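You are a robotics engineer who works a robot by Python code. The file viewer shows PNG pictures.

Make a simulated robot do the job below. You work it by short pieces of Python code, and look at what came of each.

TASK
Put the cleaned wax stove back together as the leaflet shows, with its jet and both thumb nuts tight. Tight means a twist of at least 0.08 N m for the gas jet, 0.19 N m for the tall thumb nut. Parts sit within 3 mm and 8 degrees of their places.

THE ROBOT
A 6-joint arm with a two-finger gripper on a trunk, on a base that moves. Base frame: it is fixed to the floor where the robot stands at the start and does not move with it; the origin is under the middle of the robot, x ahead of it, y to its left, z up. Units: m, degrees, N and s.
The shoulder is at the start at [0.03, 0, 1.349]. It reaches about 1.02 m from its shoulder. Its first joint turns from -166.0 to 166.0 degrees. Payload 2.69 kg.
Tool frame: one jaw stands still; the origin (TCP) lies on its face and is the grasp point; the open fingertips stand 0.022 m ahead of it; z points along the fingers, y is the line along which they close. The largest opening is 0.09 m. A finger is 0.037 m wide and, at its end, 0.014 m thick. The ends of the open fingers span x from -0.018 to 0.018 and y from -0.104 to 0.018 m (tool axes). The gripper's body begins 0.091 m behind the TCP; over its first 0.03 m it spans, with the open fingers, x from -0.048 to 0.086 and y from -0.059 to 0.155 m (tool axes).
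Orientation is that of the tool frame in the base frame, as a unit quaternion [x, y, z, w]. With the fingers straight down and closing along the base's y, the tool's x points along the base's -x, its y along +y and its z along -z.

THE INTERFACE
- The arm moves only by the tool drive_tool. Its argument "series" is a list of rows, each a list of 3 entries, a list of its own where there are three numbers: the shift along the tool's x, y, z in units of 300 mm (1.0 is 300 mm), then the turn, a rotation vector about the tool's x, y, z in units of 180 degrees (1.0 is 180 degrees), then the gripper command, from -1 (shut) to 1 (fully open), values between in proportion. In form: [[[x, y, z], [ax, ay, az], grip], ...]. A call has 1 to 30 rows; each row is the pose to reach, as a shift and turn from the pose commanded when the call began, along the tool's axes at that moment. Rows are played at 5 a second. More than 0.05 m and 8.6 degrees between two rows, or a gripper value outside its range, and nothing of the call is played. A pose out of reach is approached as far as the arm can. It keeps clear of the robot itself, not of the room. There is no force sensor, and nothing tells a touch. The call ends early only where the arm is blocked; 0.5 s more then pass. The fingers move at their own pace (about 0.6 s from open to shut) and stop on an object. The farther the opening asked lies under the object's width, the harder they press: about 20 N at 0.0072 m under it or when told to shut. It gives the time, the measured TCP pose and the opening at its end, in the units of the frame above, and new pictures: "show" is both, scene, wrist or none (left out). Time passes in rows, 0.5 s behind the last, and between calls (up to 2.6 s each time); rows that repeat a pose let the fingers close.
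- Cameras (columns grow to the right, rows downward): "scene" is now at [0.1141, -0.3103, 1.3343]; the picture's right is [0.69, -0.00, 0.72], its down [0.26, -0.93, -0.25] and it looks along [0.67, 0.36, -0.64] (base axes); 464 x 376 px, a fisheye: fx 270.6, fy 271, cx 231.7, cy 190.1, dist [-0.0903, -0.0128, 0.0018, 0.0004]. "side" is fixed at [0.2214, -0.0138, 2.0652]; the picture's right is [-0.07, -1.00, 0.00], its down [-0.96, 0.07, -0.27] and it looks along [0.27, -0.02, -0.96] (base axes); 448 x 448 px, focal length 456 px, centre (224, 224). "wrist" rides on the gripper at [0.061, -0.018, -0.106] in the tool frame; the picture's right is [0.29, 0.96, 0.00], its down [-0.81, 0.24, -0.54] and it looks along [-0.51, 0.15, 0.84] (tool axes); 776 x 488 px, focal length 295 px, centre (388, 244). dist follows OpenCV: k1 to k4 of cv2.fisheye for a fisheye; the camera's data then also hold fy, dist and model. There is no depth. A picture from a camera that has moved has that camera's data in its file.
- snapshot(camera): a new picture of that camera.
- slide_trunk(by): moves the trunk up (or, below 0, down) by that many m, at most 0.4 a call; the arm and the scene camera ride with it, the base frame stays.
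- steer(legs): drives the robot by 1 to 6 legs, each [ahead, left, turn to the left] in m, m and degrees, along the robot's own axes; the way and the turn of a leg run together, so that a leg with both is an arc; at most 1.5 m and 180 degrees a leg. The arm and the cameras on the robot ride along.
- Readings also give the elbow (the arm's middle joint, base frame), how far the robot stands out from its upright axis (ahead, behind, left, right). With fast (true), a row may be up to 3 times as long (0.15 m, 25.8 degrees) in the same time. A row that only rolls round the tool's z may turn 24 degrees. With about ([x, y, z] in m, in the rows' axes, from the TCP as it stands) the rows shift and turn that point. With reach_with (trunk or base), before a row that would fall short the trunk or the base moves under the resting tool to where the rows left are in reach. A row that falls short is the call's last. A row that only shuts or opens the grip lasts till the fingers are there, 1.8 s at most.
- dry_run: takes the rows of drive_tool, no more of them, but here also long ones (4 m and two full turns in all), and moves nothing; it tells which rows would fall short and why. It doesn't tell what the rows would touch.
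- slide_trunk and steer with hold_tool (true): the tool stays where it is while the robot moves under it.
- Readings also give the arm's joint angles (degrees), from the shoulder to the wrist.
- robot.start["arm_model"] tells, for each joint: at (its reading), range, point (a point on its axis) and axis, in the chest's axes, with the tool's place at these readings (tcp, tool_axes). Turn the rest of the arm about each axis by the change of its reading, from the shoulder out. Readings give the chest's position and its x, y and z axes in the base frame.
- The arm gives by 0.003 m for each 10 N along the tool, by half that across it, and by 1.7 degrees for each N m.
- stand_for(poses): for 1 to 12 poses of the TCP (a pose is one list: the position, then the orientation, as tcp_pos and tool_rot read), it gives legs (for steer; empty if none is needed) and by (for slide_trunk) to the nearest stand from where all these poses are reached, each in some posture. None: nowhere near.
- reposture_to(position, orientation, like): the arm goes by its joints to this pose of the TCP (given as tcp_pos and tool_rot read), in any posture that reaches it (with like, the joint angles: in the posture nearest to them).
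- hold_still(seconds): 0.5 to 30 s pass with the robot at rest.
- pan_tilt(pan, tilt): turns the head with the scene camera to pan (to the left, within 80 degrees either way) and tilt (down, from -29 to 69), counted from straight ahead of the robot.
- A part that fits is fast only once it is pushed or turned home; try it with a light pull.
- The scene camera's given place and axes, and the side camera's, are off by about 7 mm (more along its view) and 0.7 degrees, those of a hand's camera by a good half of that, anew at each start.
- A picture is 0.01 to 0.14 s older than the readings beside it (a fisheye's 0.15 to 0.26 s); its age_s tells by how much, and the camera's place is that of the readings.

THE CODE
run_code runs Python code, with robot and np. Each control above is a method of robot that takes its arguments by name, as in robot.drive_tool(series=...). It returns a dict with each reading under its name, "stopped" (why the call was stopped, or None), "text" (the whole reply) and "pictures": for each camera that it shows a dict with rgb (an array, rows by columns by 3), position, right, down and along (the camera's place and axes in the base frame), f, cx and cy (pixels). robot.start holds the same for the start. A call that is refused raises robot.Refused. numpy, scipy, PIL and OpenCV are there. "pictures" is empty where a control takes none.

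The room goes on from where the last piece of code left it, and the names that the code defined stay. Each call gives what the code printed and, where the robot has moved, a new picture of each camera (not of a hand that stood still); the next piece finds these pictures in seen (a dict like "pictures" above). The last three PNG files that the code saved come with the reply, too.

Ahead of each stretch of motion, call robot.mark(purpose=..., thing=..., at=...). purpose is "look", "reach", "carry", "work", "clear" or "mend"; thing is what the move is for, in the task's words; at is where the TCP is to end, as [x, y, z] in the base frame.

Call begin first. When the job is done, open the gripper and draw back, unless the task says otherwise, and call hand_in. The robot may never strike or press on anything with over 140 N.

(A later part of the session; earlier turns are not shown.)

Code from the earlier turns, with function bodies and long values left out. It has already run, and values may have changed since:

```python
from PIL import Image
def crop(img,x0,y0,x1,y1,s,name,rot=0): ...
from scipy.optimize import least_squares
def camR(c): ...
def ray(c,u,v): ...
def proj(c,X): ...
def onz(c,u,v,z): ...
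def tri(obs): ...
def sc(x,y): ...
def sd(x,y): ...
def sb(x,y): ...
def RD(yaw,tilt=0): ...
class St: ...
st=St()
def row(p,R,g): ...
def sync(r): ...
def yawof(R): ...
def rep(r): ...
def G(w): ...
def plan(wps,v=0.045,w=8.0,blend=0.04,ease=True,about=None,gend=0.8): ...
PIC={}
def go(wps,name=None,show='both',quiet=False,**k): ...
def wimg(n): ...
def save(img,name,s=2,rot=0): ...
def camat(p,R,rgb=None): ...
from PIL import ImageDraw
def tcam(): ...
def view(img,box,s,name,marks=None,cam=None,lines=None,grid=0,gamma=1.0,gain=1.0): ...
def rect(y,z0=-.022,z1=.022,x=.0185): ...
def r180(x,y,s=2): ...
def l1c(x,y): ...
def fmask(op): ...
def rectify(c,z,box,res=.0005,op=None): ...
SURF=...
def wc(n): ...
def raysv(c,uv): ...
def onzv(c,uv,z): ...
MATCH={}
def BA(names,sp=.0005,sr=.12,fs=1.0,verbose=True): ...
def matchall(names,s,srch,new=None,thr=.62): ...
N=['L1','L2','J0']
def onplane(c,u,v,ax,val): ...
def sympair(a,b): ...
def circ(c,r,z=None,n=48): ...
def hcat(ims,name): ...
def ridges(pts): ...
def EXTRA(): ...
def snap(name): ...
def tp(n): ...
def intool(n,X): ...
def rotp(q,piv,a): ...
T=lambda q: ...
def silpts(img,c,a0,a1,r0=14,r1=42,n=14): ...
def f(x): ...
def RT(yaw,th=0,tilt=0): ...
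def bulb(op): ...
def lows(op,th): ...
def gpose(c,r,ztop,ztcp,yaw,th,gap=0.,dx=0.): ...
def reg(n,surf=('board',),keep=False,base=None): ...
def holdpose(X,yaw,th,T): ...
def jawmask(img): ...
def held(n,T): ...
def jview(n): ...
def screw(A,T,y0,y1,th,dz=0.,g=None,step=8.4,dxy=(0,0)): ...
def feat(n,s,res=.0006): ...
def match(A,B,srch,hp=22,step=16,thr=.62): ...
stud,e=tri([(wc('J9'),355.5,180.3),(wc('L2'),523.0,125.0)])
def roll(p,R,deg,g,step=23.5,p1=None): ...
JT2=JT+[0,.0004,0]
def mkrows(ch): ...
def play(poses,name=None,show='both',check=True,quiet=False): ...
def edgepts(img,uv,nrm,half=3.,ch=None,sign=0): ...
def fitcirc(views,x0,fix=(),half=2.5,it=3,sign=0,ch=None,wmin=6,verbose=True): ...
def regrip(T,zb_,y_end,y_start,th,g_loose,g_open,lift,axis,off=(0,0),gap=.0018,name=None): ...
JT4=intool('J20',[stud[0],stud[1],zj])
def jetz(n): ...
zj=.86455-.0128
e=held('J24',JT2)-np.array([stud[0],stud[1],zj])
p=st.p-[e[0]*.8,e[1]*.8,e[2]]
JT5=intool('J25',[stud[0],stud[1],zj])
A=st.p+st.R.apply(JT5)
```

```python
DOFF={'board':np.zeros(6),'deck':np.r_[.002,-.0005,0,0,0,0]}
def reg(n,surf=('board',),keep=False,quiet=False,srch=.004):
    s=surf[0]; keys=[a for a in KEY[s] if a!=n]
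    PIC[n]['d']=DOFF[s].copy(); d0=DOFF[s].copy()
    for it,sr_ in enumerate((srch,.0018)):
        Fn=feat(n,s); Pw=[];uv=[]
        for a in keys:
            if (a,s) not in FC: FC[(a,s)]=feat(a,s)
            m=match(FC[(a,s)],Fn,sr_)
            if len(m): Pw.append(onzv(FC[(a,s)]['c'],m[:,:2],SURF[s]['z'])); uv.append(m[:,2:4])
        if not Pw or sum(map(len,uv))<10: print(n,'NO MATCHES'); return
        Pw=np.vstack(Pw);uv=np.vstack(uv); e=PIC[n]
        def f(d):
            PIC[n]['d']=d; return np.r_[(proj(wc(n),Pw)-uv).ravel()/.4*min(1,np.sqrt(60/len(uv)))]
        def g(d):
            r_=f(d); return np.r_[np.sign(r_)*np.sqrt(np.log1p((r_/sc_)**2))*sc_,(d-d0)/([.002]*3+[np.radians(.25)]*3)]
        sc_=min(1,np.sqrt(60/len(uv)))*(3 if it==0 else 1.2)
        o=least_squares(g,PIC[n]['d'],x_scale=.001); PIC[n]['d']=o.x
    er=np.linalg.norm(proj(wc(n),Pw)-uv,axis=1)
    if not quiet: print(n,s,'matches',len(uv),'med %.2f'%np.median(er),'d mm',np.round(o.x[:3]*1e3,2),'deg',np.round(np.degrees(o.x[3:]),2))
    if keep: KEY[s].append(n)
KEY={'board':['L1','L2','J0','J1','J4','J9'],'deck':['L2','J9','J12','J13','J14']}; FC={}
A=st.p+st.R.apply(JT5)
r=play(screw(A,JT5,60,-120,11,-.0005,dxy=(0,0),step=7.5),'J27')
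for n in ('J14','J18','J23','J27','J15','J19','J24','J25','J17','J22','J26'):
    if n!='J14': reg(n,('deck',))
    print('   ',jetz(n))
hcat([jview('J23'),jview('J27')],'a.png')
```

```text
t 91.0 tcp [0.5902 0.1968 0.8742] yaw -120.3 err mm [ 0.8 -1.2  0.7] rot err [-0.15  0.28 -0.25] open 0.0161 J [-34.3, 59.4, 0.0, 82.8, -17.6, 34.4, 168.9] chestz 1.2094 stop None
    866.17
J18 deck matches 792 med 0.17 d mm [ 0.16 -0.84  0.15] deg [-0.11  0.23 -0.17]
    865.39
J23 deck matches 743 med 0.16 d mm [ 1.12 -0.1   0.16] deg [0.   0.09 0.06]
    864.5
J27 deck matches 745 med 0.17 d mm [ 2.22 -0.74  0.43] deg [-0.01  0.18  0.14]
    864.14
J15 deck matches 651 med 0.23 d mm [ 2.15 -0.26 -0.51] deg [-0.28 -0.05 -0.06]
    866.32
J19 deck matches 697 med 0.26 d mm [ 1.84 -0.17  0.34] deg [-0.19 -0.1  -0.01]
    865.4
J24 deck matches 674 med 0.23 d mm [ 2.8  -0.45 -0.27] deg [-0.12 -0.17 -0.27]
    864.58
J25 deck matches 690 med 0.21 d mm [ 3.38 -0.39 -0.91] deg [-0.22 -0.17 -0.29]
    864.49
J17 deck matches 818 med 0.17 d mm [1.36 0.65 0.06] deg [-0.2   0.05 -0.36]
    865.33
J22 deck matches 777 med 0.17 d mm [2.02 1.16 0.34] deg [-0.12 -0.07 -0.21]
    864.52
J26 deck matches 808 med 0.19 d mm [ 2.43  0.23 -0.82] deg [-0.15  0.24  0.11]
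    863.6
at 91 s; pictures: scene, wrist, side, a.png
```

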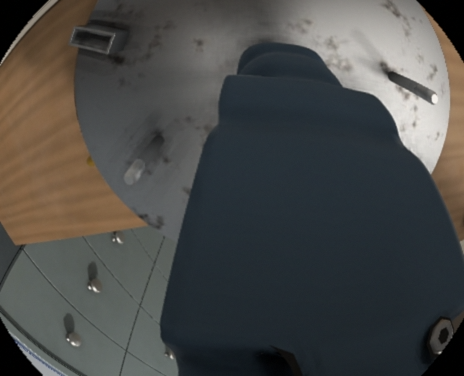

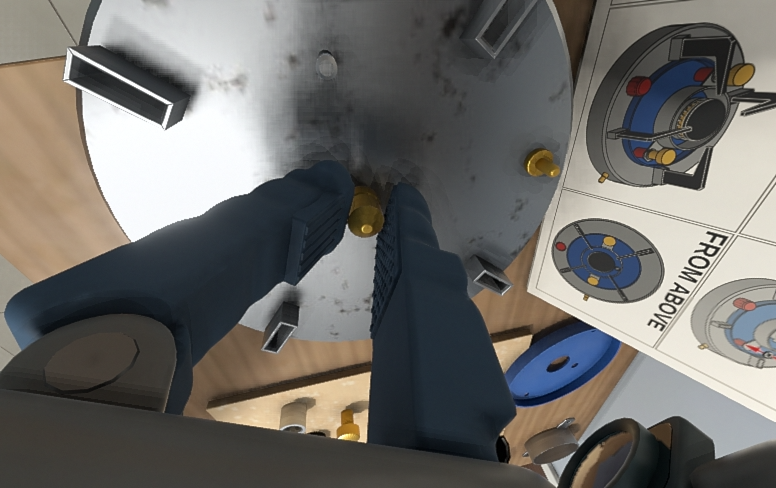

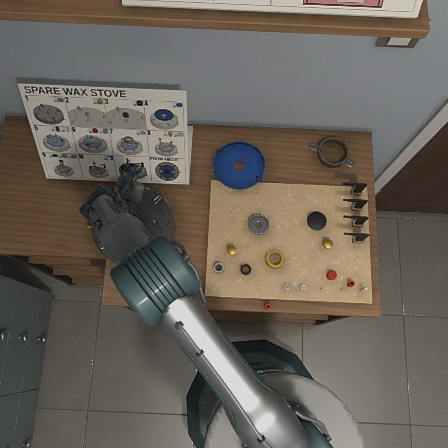

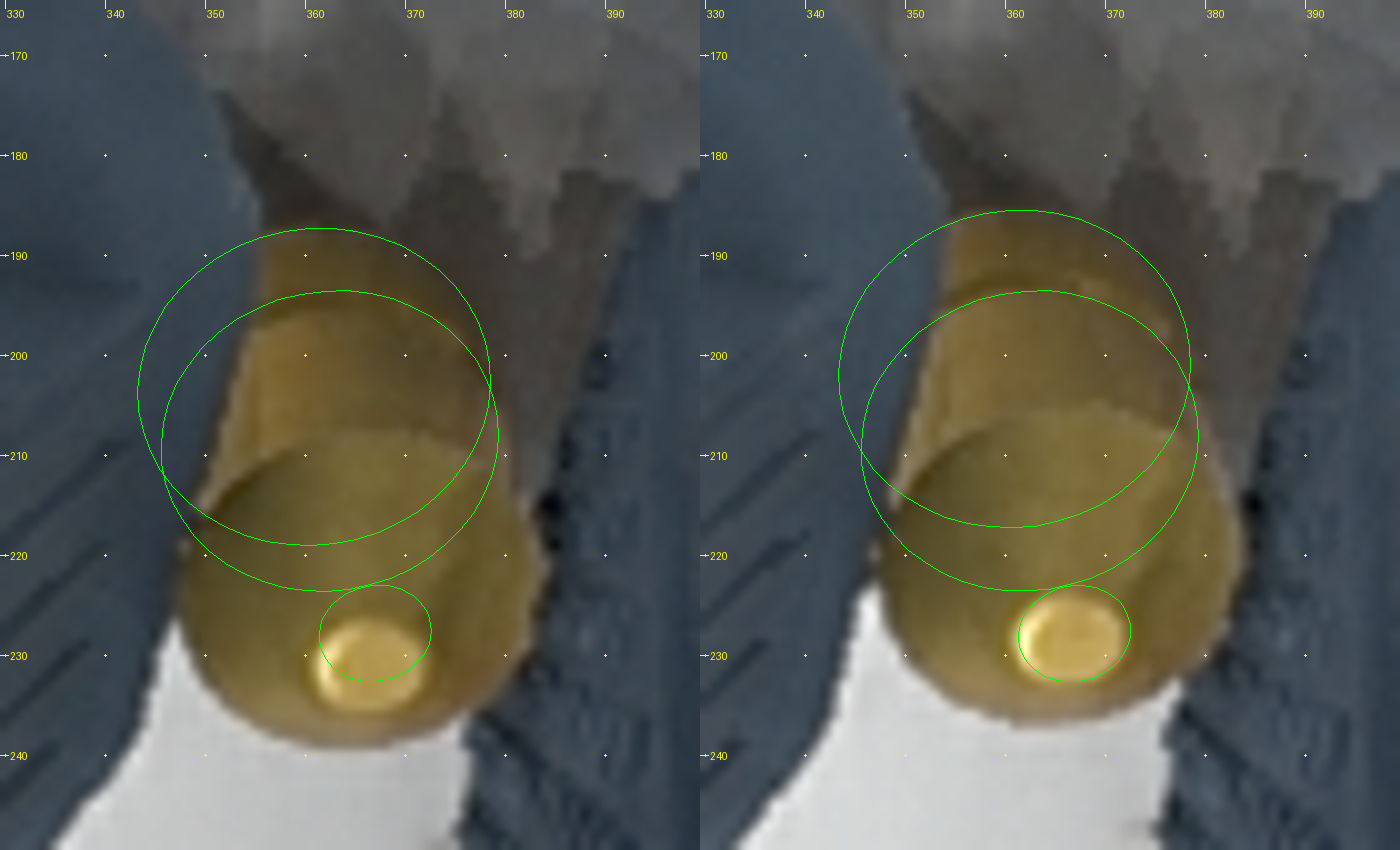

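```python
robot.mark(purpose='clear',thing='gas jet',at=list(map(float,st.p+[0,0,.04])))
p0=st.p+RD(-120).apply([0,.0005,0])+[0,0,.0005]
r=play([(p0,st.R,G(.0195)),(p0,st.R,G(.0195))],'J28'); reg('J28',('deck',)); print(jetz('J28'))
a,b=tp('J27')[1],tp('J28')[1]; print('spring-back deg',np.degrees((b*a.inv()).as_rotvec()))
hcat([view(wimg('L1'),(575,200,625,250),14,None,grid=5,gamma=.6),view(wimg('J0'),(277,322,327,372),14,None,grid=5,gamma=.6),view(wimg('J9'),(515,310,560,360),14,None,grid=5,gamma=.6)],'a.png')
```

```text
t 91.7 tcp [0.5921 0.1965 0.8725] yaw -120.3 err mm [ 2.3 -1.3 -1.5] rot err [-0.23 -0.04 -0.34] open 0.02 J [-34.4, 59.4, 0.0, 82.8, -18.4, 34.3, 169.9] chestz 1.2088 stop None
J28 deck matches 713 med 0.16 d mm [ 3.73 -1.01 -0.38] deg [-0.18 -0.11 -0.2 ]
864.14
spring-back deg [-0.1648 -0.2898 -0.3313]
at 92 s; pictures: scene, wrist, side
```

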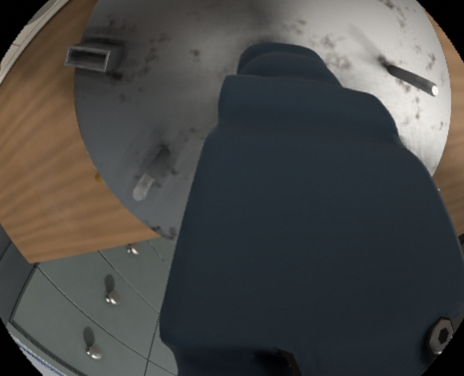

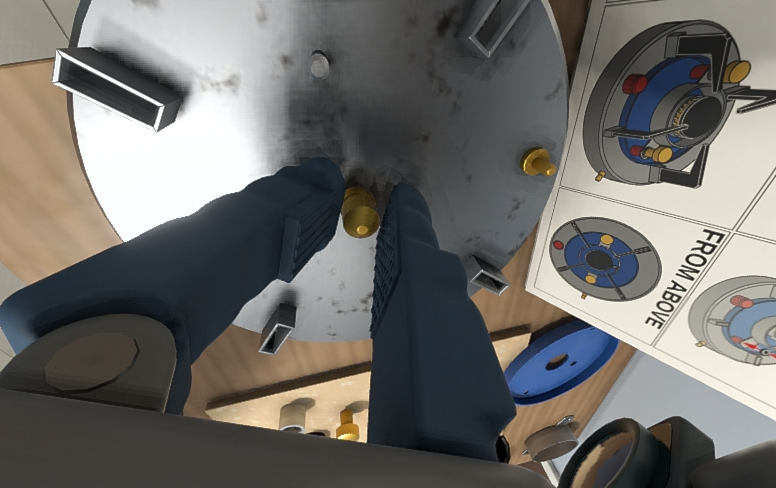

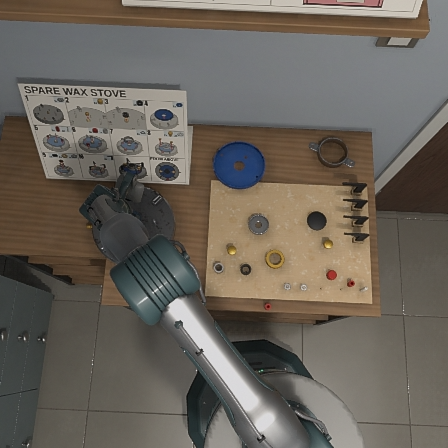

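```python
zb=SURF['board']['z']; zd=SURF['deck']['z']
def pview(names,X,half,name,lines=None,size=480,gamma=.7,grid=10):
    ims=[]
    for n in names:
        c=wc(n); u,v=proj(c,X)[0]; h=int(half*c['f']/np.linalg.norm(np.array(X)-c['position'])*1.25)+2
        x0=int(np.clip(u-h,0,776-2*h)); y0=int(np.clip(v-h,0,488-2*h))
        im=view(c['rgb'],(x0,y0,x0+2*h,y0+2*h),size/(2*h),None,cam=c,lines=lines,grid=grid,gamma=gamma); ImageDraw.Draw(im).text((size-40,size-14),n,fill=(0,255,255)); ims.append(im)
    if name: hcat(ims,name)
    return ims
def vcat(rows,name):
    W=max(sum(i.width for i in r) for r in rows); o=Image.new('RGB',(W,sum(max(i.height for i in r) for r in rows))); y=0
    for r in rows:
        x=0
        for i in r: o.paste(i,(x,y)); x+=i.width
        y+=max(i.height for i in r)
    o.save(name)
K=['L1','J0','J4','J9']
vcat([pview(K,(.44,-.1,.82),.022,None),pview(K,(.448,-.026,.825),.025,None),pview(K,(.493,-.064,.825),.025,None)],'p1.png')
```

```text
at 92 s; pictures: p1.png
```

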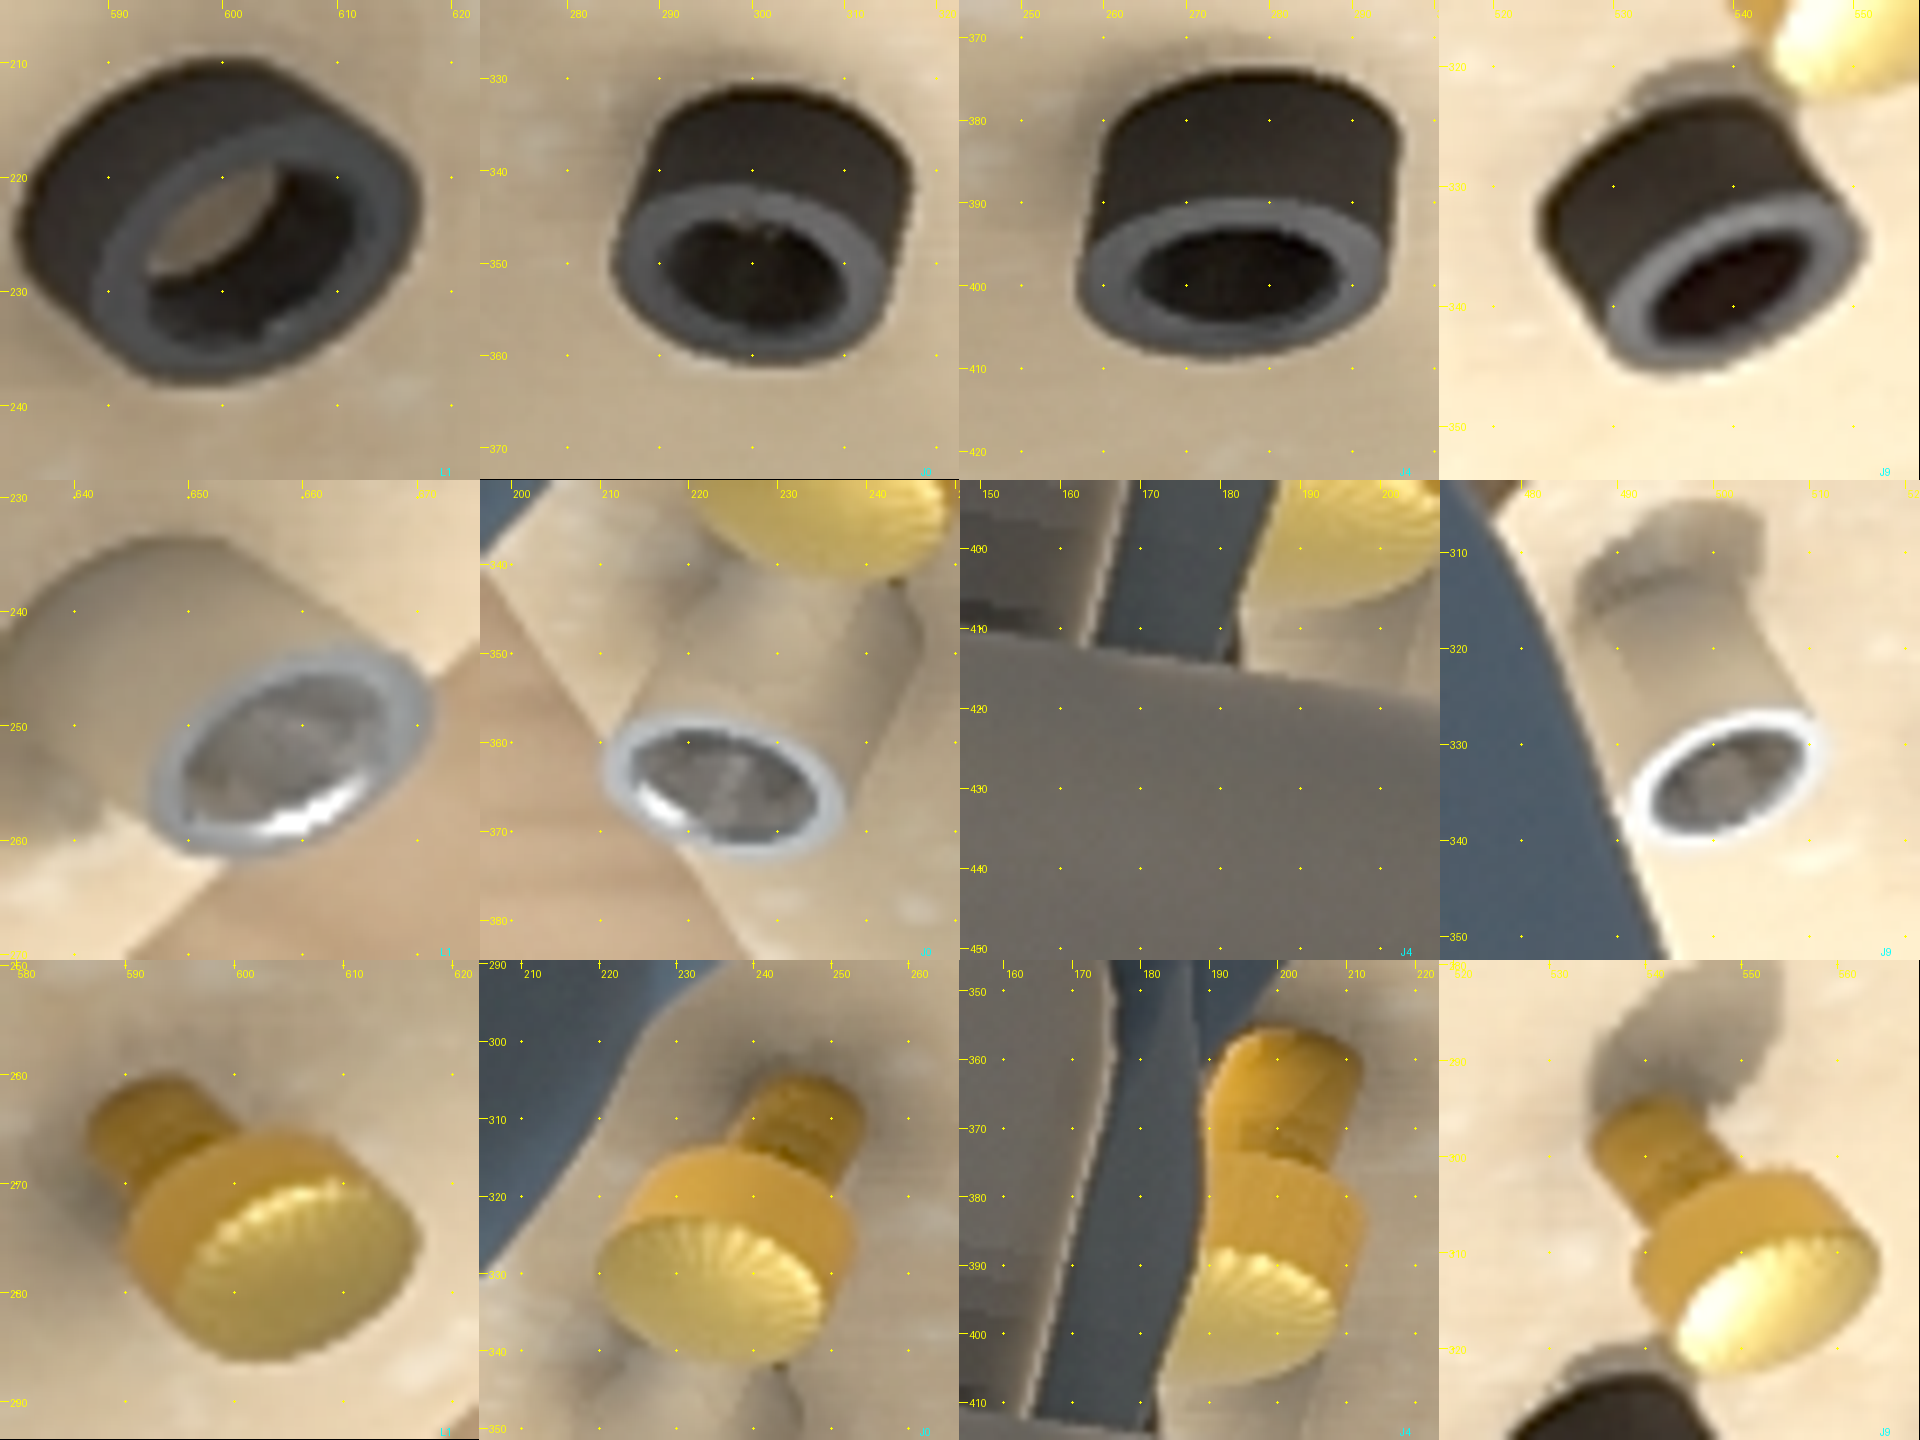

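```python
def T3(*o): return tri([(wc(n),u,v) for n,u,v in o])
PART={}
X,e=T3(('L1',602.6,226.5),('J0',299.8,351.5),('J4',275.5,399),('J9',540,338.3)); print('collar',X,e)
V=[(wc(n),None) for n in ('L1','J0','J4','J9')]
co=fitcirc(V,[*X,.0155],half=2); ci=fitcirc(V,[*X,.0105],half=2); PART['collar']=co
X,e=T3(('L1',658.7,252.2),('J0',224,364.8),('J9',501.5,333.8)); print('tube',X,e)
V=[(wc(n),None) for n in ('L1','J0','J9')]
to=fitcirc(V,[*X,.014],half=1.5); ti=fitcirc(V,[*X,.0105],half=1.5); PART['tube']=to
X,e=T3(('L1',605.5,278),('J0',234.5,332.5),('J9',553,345.5)); print('nut1',X,e)
no=fitcirc(V,[*X,.0135],half=1.5); PART['nut1']=no
vcat([pview(['L1','J0','J1','J9'],(.403,-.335,.82),.022,None),pview(['L1','J0','J4','J9'],(.378,-.388,.825),.022,None),pview(['L1','J0','J4','J9'],(.36,-.42,.84),.04,None)],'p1.png')
vcat([pview(['L1','L2','J4','J9'],(.567,-.149,.82),.036,None),pview(['L1','J0','J7','J9'],(.463,-.185,.82),.036,None),pview(['J0','J1','J4','J9'],(.567,-.317,.818),.036,None)],'p2.png')
vcat([pview(['L1','J9','J12'],(.384,-.212,.82),.018,None)+pview(['L1'],(.38,-.258,.82),.018,None),pview(['L1','J9'],(.333,-.152,.82),.022,None)+pview(['J0','J4'],(.49,-.335,.83),.028,None)],'p3.png')
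```

```text
collar [ 0.4392 -0.1033  0.8234] [0.0004, 0.0001, 0.0002, 0.0002]
circle [ 439.25 -103.45  823.86   14.97] n 288 med 0.10
circle [ 438.98 -103.82  823.46    9.47] n 288 med 0.26
tube [ 0.4466 -0.0287  0.8318] [0.0002, 0.0002, 0.0001]
circle [446.6  -28.43 831.79  12.92] n 216 med 0.22
circle [446.68 -28.59 832.15   9.88] n 216 med 0.19
nut1 [ 0.4837 -0.0722  0.8483] [0.0076, 0.0137, 0.0196]
circle [483.82 -71.87 848.18  13.84] n 124 med 0.56
at 92 s; pictures: p1.png, p2.png, p3.png
```

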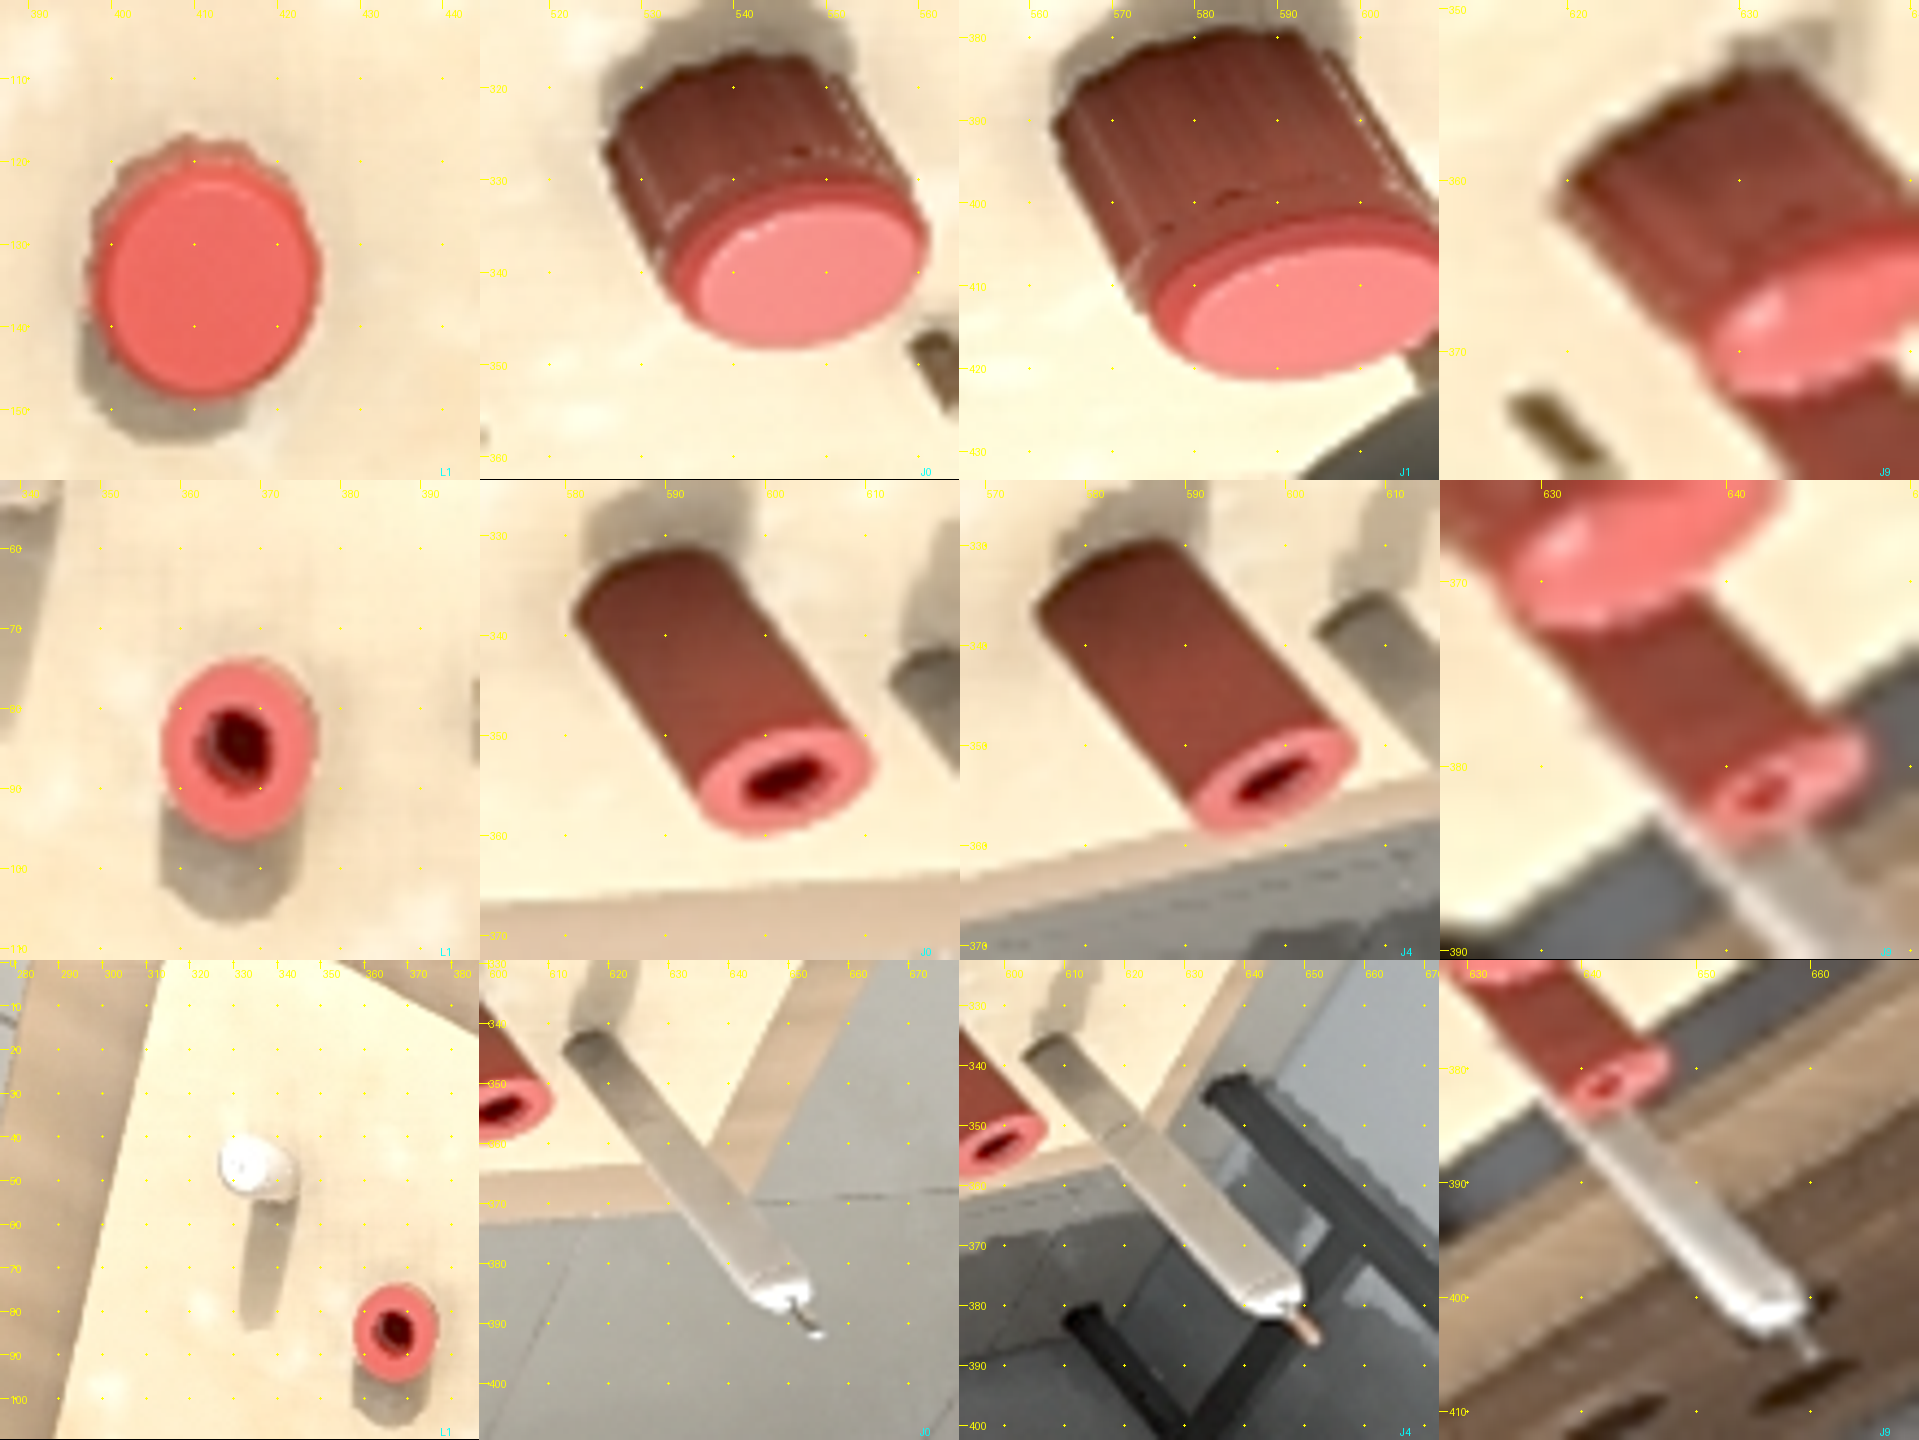

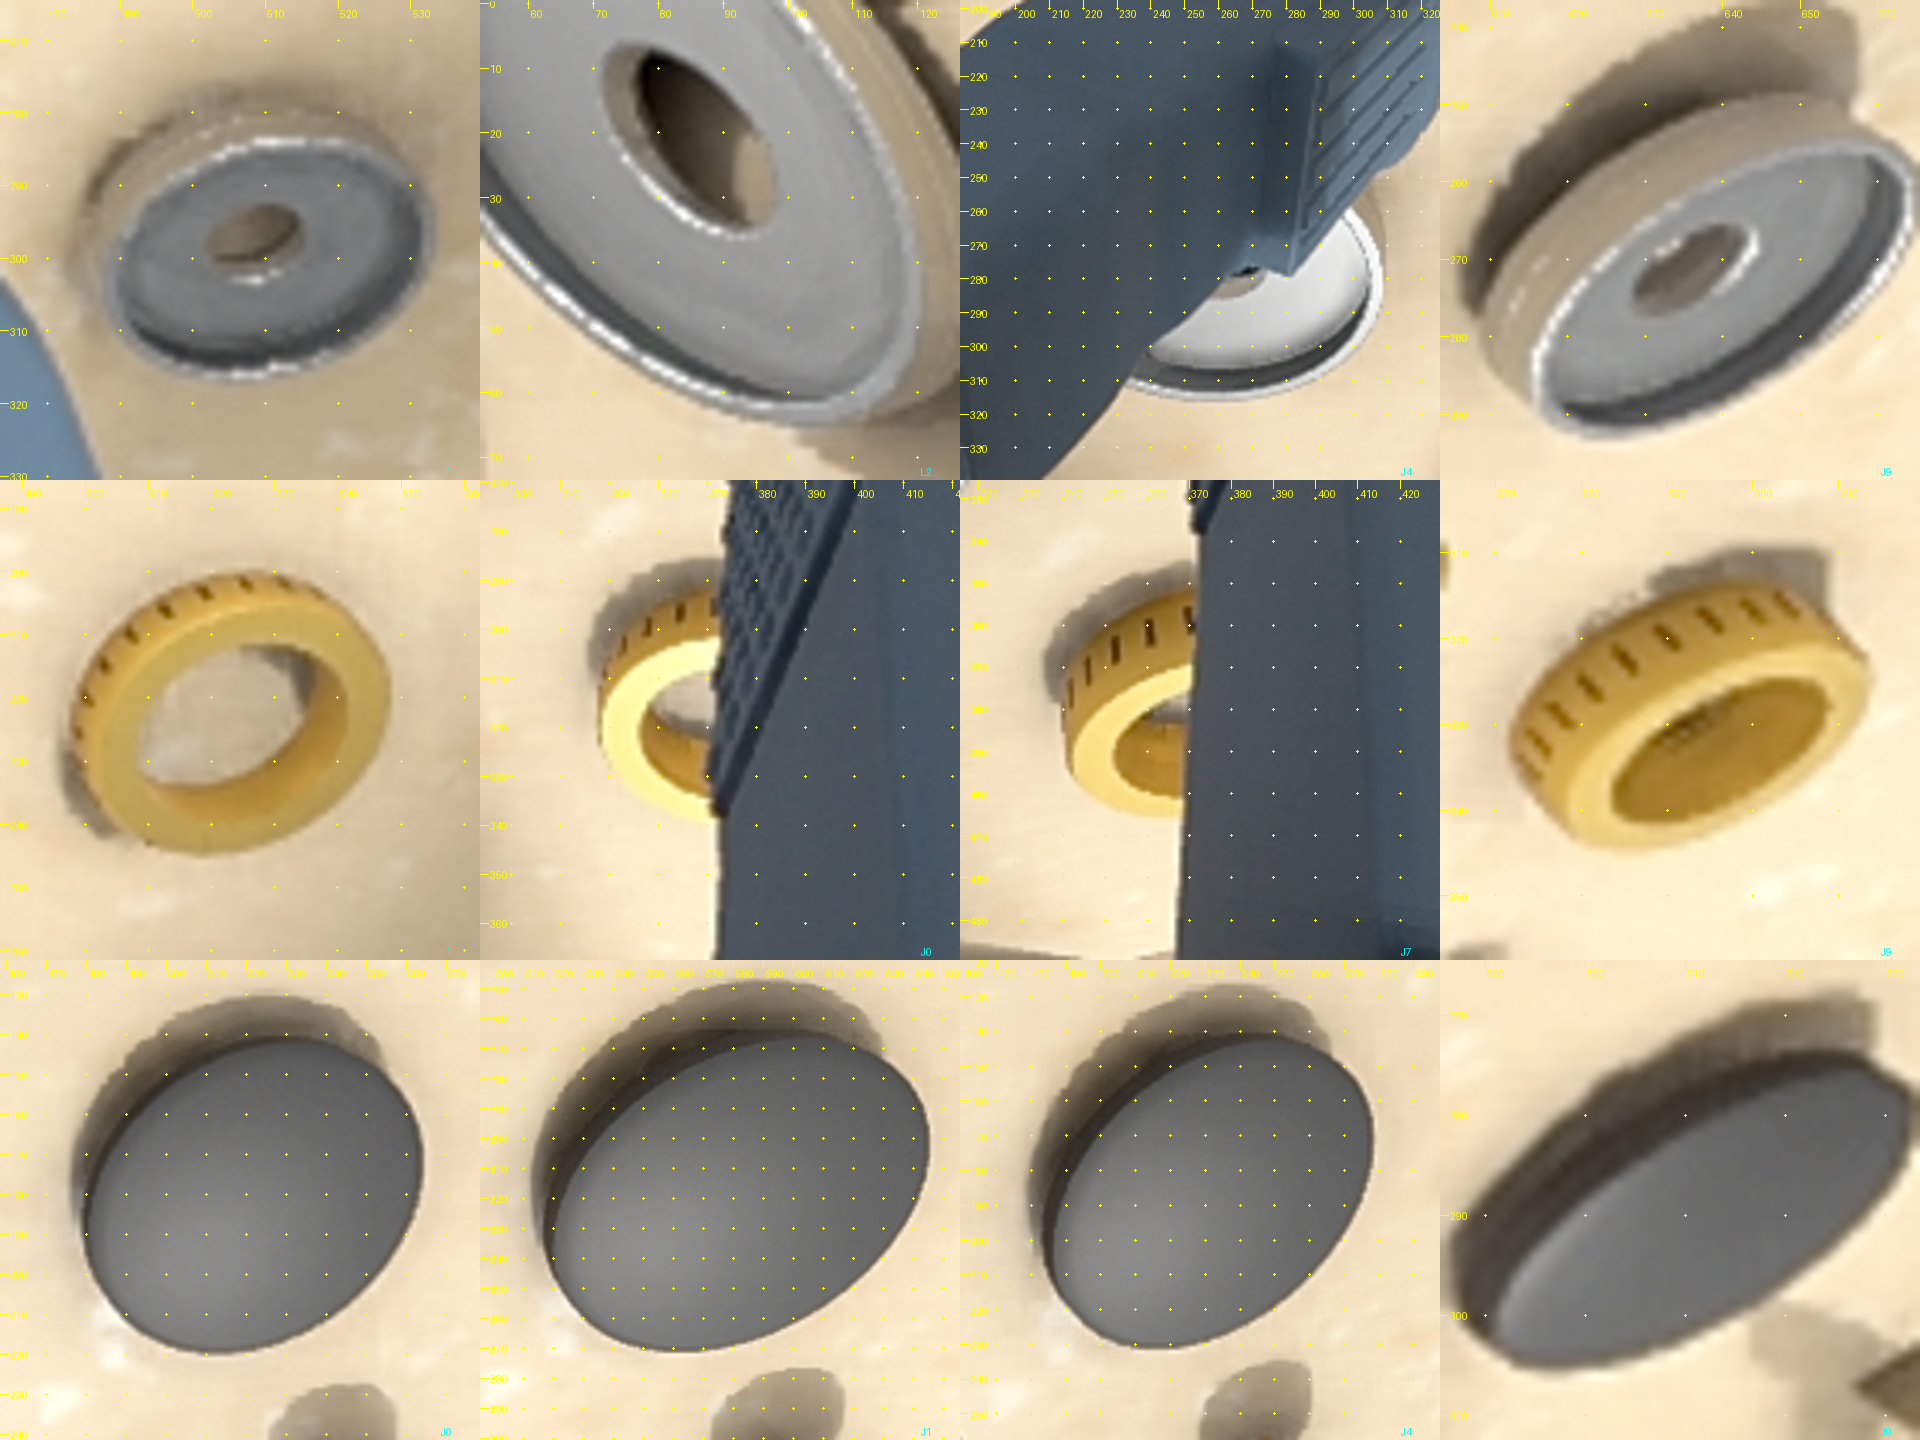

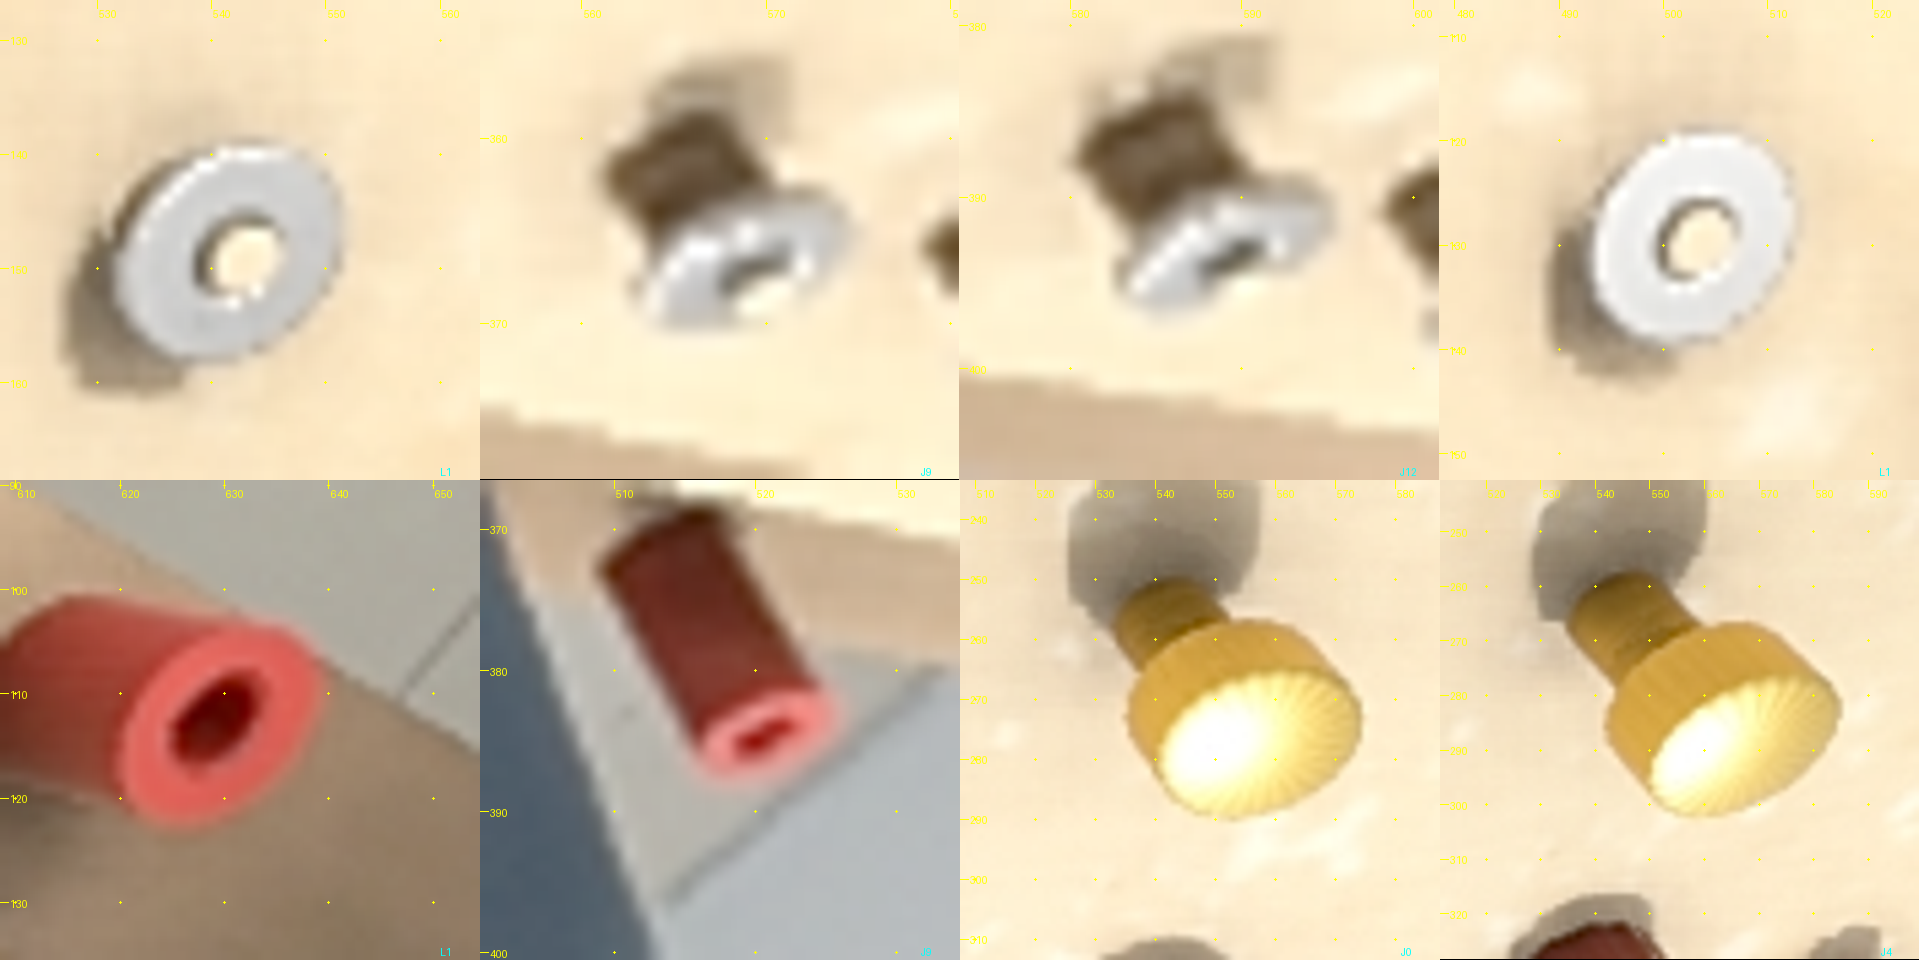

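```python
def held(n,T): p,R=tp(n); return p+R.apply(T)
col=PART['collar']; yaw,th=15,3
pg,Rg=gpose(col,.015,col[2],zb+.0232,yaw,th,gap=.002)
robot.mark(purpose='reach',thing='black collar',at=list(map(float,pg)))
ps=plan([(st.p+[0,0,.012],None,None,.012),(st.p+[0,0,.06],RT(-115,9),G(.03),.03),((0.49,0.0,0.945),RT(-20,4),G(.038)),(pg+[0,0,.06],Rg,G(.038),.035),(pg,Rg,G(.038),.016)],blend=[.005,.02,.06,.025])
r=play(ps,'C0'); reg('C0',('board',))
x=fitcirc([(wc('C0'),[(50,130),(-130,-50)])],col,fix=(2,3)); print(intool('C0',x[:3])*1e3)
view(wimg('C0'),(280,150,420,270),10,'p1.png',grid=10,gamma=.6,cam=wc('C0'),lines=[circ(col,.015),circ(col,.0096),circ(col,.015,zb)])
```

```text
t 97.4 tcp [ 0.4367 -0.0903  0.8328] yaw 14.9 err mm [ 1.7 -2.8 -0.4] rot err [ 0.13 -0.03 -0.05] open 0.0376 J [-5.0, 49.8, 0.0, 125.0, 28.6, 6.2, -38.3] chestz 1.2099 stop None
C0 board matches 514 med 0.21 d mm [ 0.75 -0.03 -0.78] deg [ 0.07 -0.01  0.12]
circle [ 439.41 -103.84  823.86   14.97] n 32 med 0.12
[  0.7076 -17.1326   7.6979]
at 97 s; pictures: scene, wrist, side, p1.png
```

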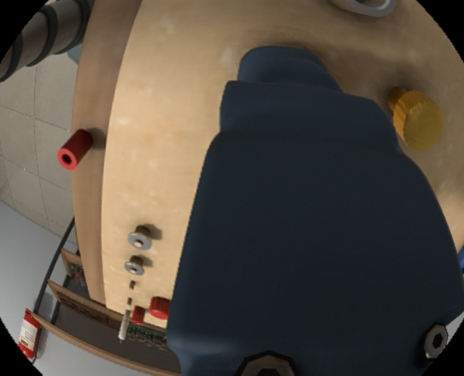

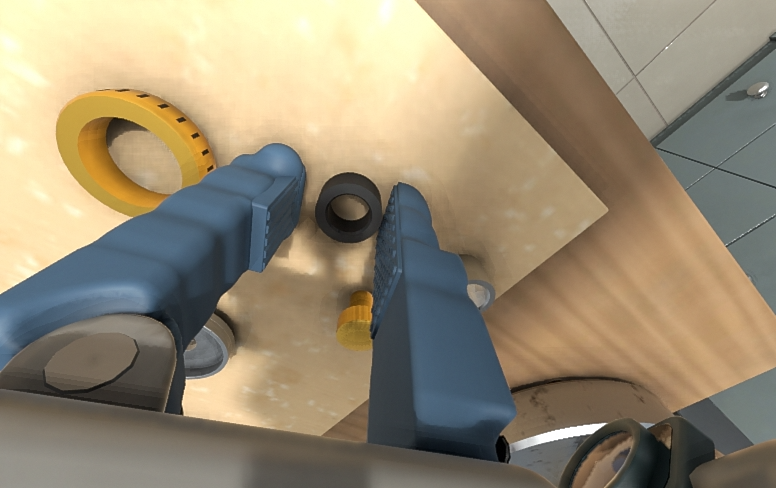

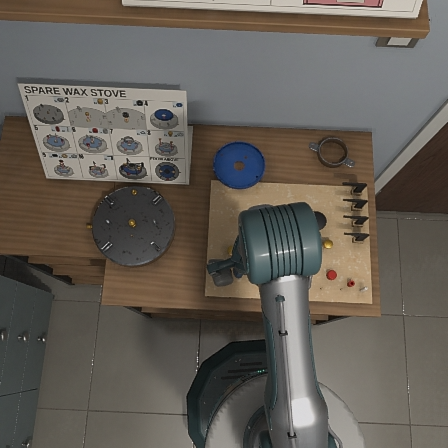

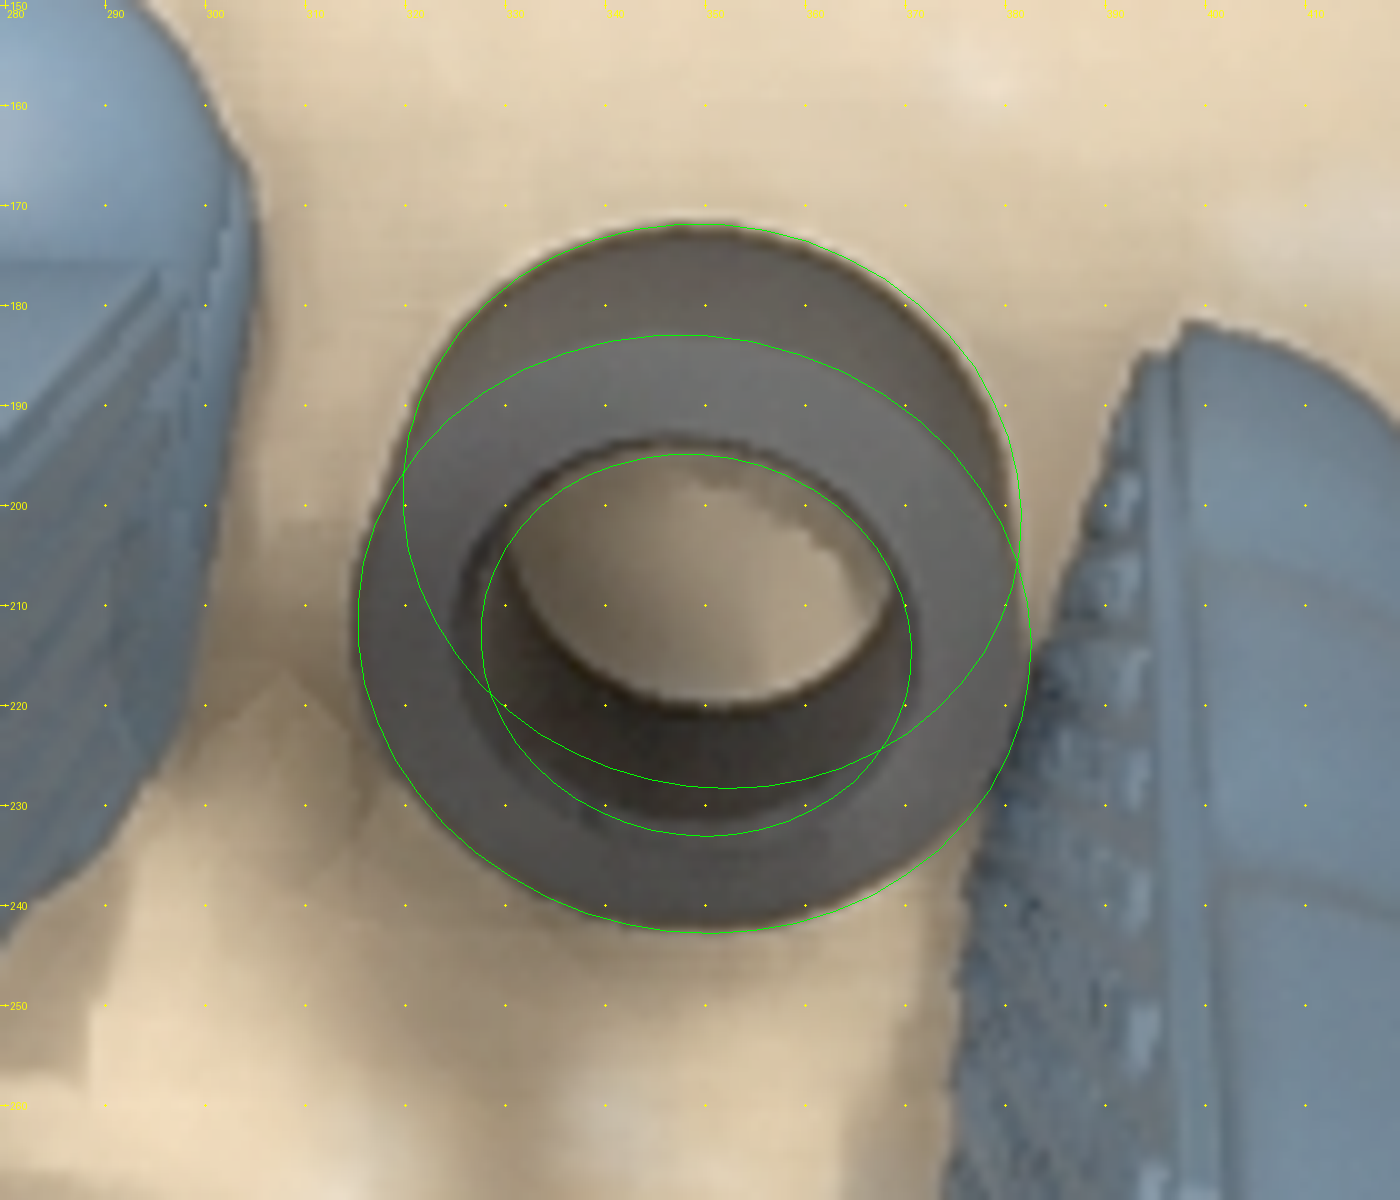

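```python
def grasp(n,c,r,gcmd,keep=.0004,fixx=True,dz=0.):
    "close the measured gap to the fixed jaw, then shut; returns rows and the part's top centre in the tool"
    T=intool(n,c[:3]); th_=np.arcsin(np.clip(st.R.apply([0,1,0])[2],-1,1)); gap=-T[1]-r*np.cos(th_)
    sh=RD(yawof(st.R)).apply([T[0] if fixx else 0,-(gap-keep),0])+[0,0,dz]
    p=st.p+sh; T2=T-st.R.inv().apply(sh)+[0,keep,0]
    print('gap %.1f'%(gap*1e3),'T',np.round(T2*1e3,1))
    return [(p,st.R,st.g),(p,st.R,G(gcmd)),(p,st.R,G(gcmd)),(p,st.R,G(gcmd))],T2
def planfrom(ps,wps,**k):
    sv=(st.p,st.R,st.g); st.p,st.R,st.g=ps[-1]
    try: return ps+plan(wps,**k)
    finally: st.p,st.R,st.g=sv
DOFF['deck']=np.r_[.003,-.0008,-.0003,0,0,0]
ps,CT=grasp('C0',x,.015,.024)
ctr=np.array([stud[0],stud[1],0])
ph,Rh=holdpose(ctr+[0,0,.8695+.004+.014]-DOFF['deck'][:3],15,3,CT)
robot.mark(purpose='carry',thing='black collar',at=list(map(float,ph-[0,0,.03])))
p0=ps[-1][0]
ps=planfrom(ps,[(p0+[0,0,.015],None,None,.012),(p0+[0.005,0.005,.10],None,None),(ph+[0,0,.04],Rh,None),(ph,Rh,None,.014)],blend=[.005,.04,.025])
r=play(ps,'C1'); reg('C1',('deck',))
X=held('C1',CT); x=fitcirc([(wc('C1'),[(50,130),(-130,-50)])],[*X,.015],fix=(2,3)); print('off',(x[:2]-ctr[:2])*1e3,'T',intool('C1',x[:3])*1e3)
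view(wimg('C1'),(280,150,420,270),10,'p1.png',grid=10,gamma=.6,cam=wc('C1'),lines=[circ(x,.015),circ(x,.015,x[2]-.014),circ(stud,.009,zd),circ(stud,.0025,.8695)])
```

```text
gap 2.2 T [ -0.  -15.    7.8]
t 102.6 tcp [0.5795 0.2146 0.8953] yaw 14.9 err mm [ 1.1 -0.3 -1.1] rot err [-0.    0.07 -0.05] open 0.0288 J [-31.5, 58.4, 0.0, 79.8, 4.4, 40.9, 13.4] chestz 1.2088 stop None
C1 deck matches 628 med 0.17 d mm [ 2.16  0.56 -0.89] deg [0.07 0.13 0.13]
circle [584.51 201.16 886.88  15.  ] n 28 med 0.10
off [-0.623   1.1036] T [ -0.1217 -15.298    7.7723]
at 103 s; pictures: scene, wrist, side, p1.png
```

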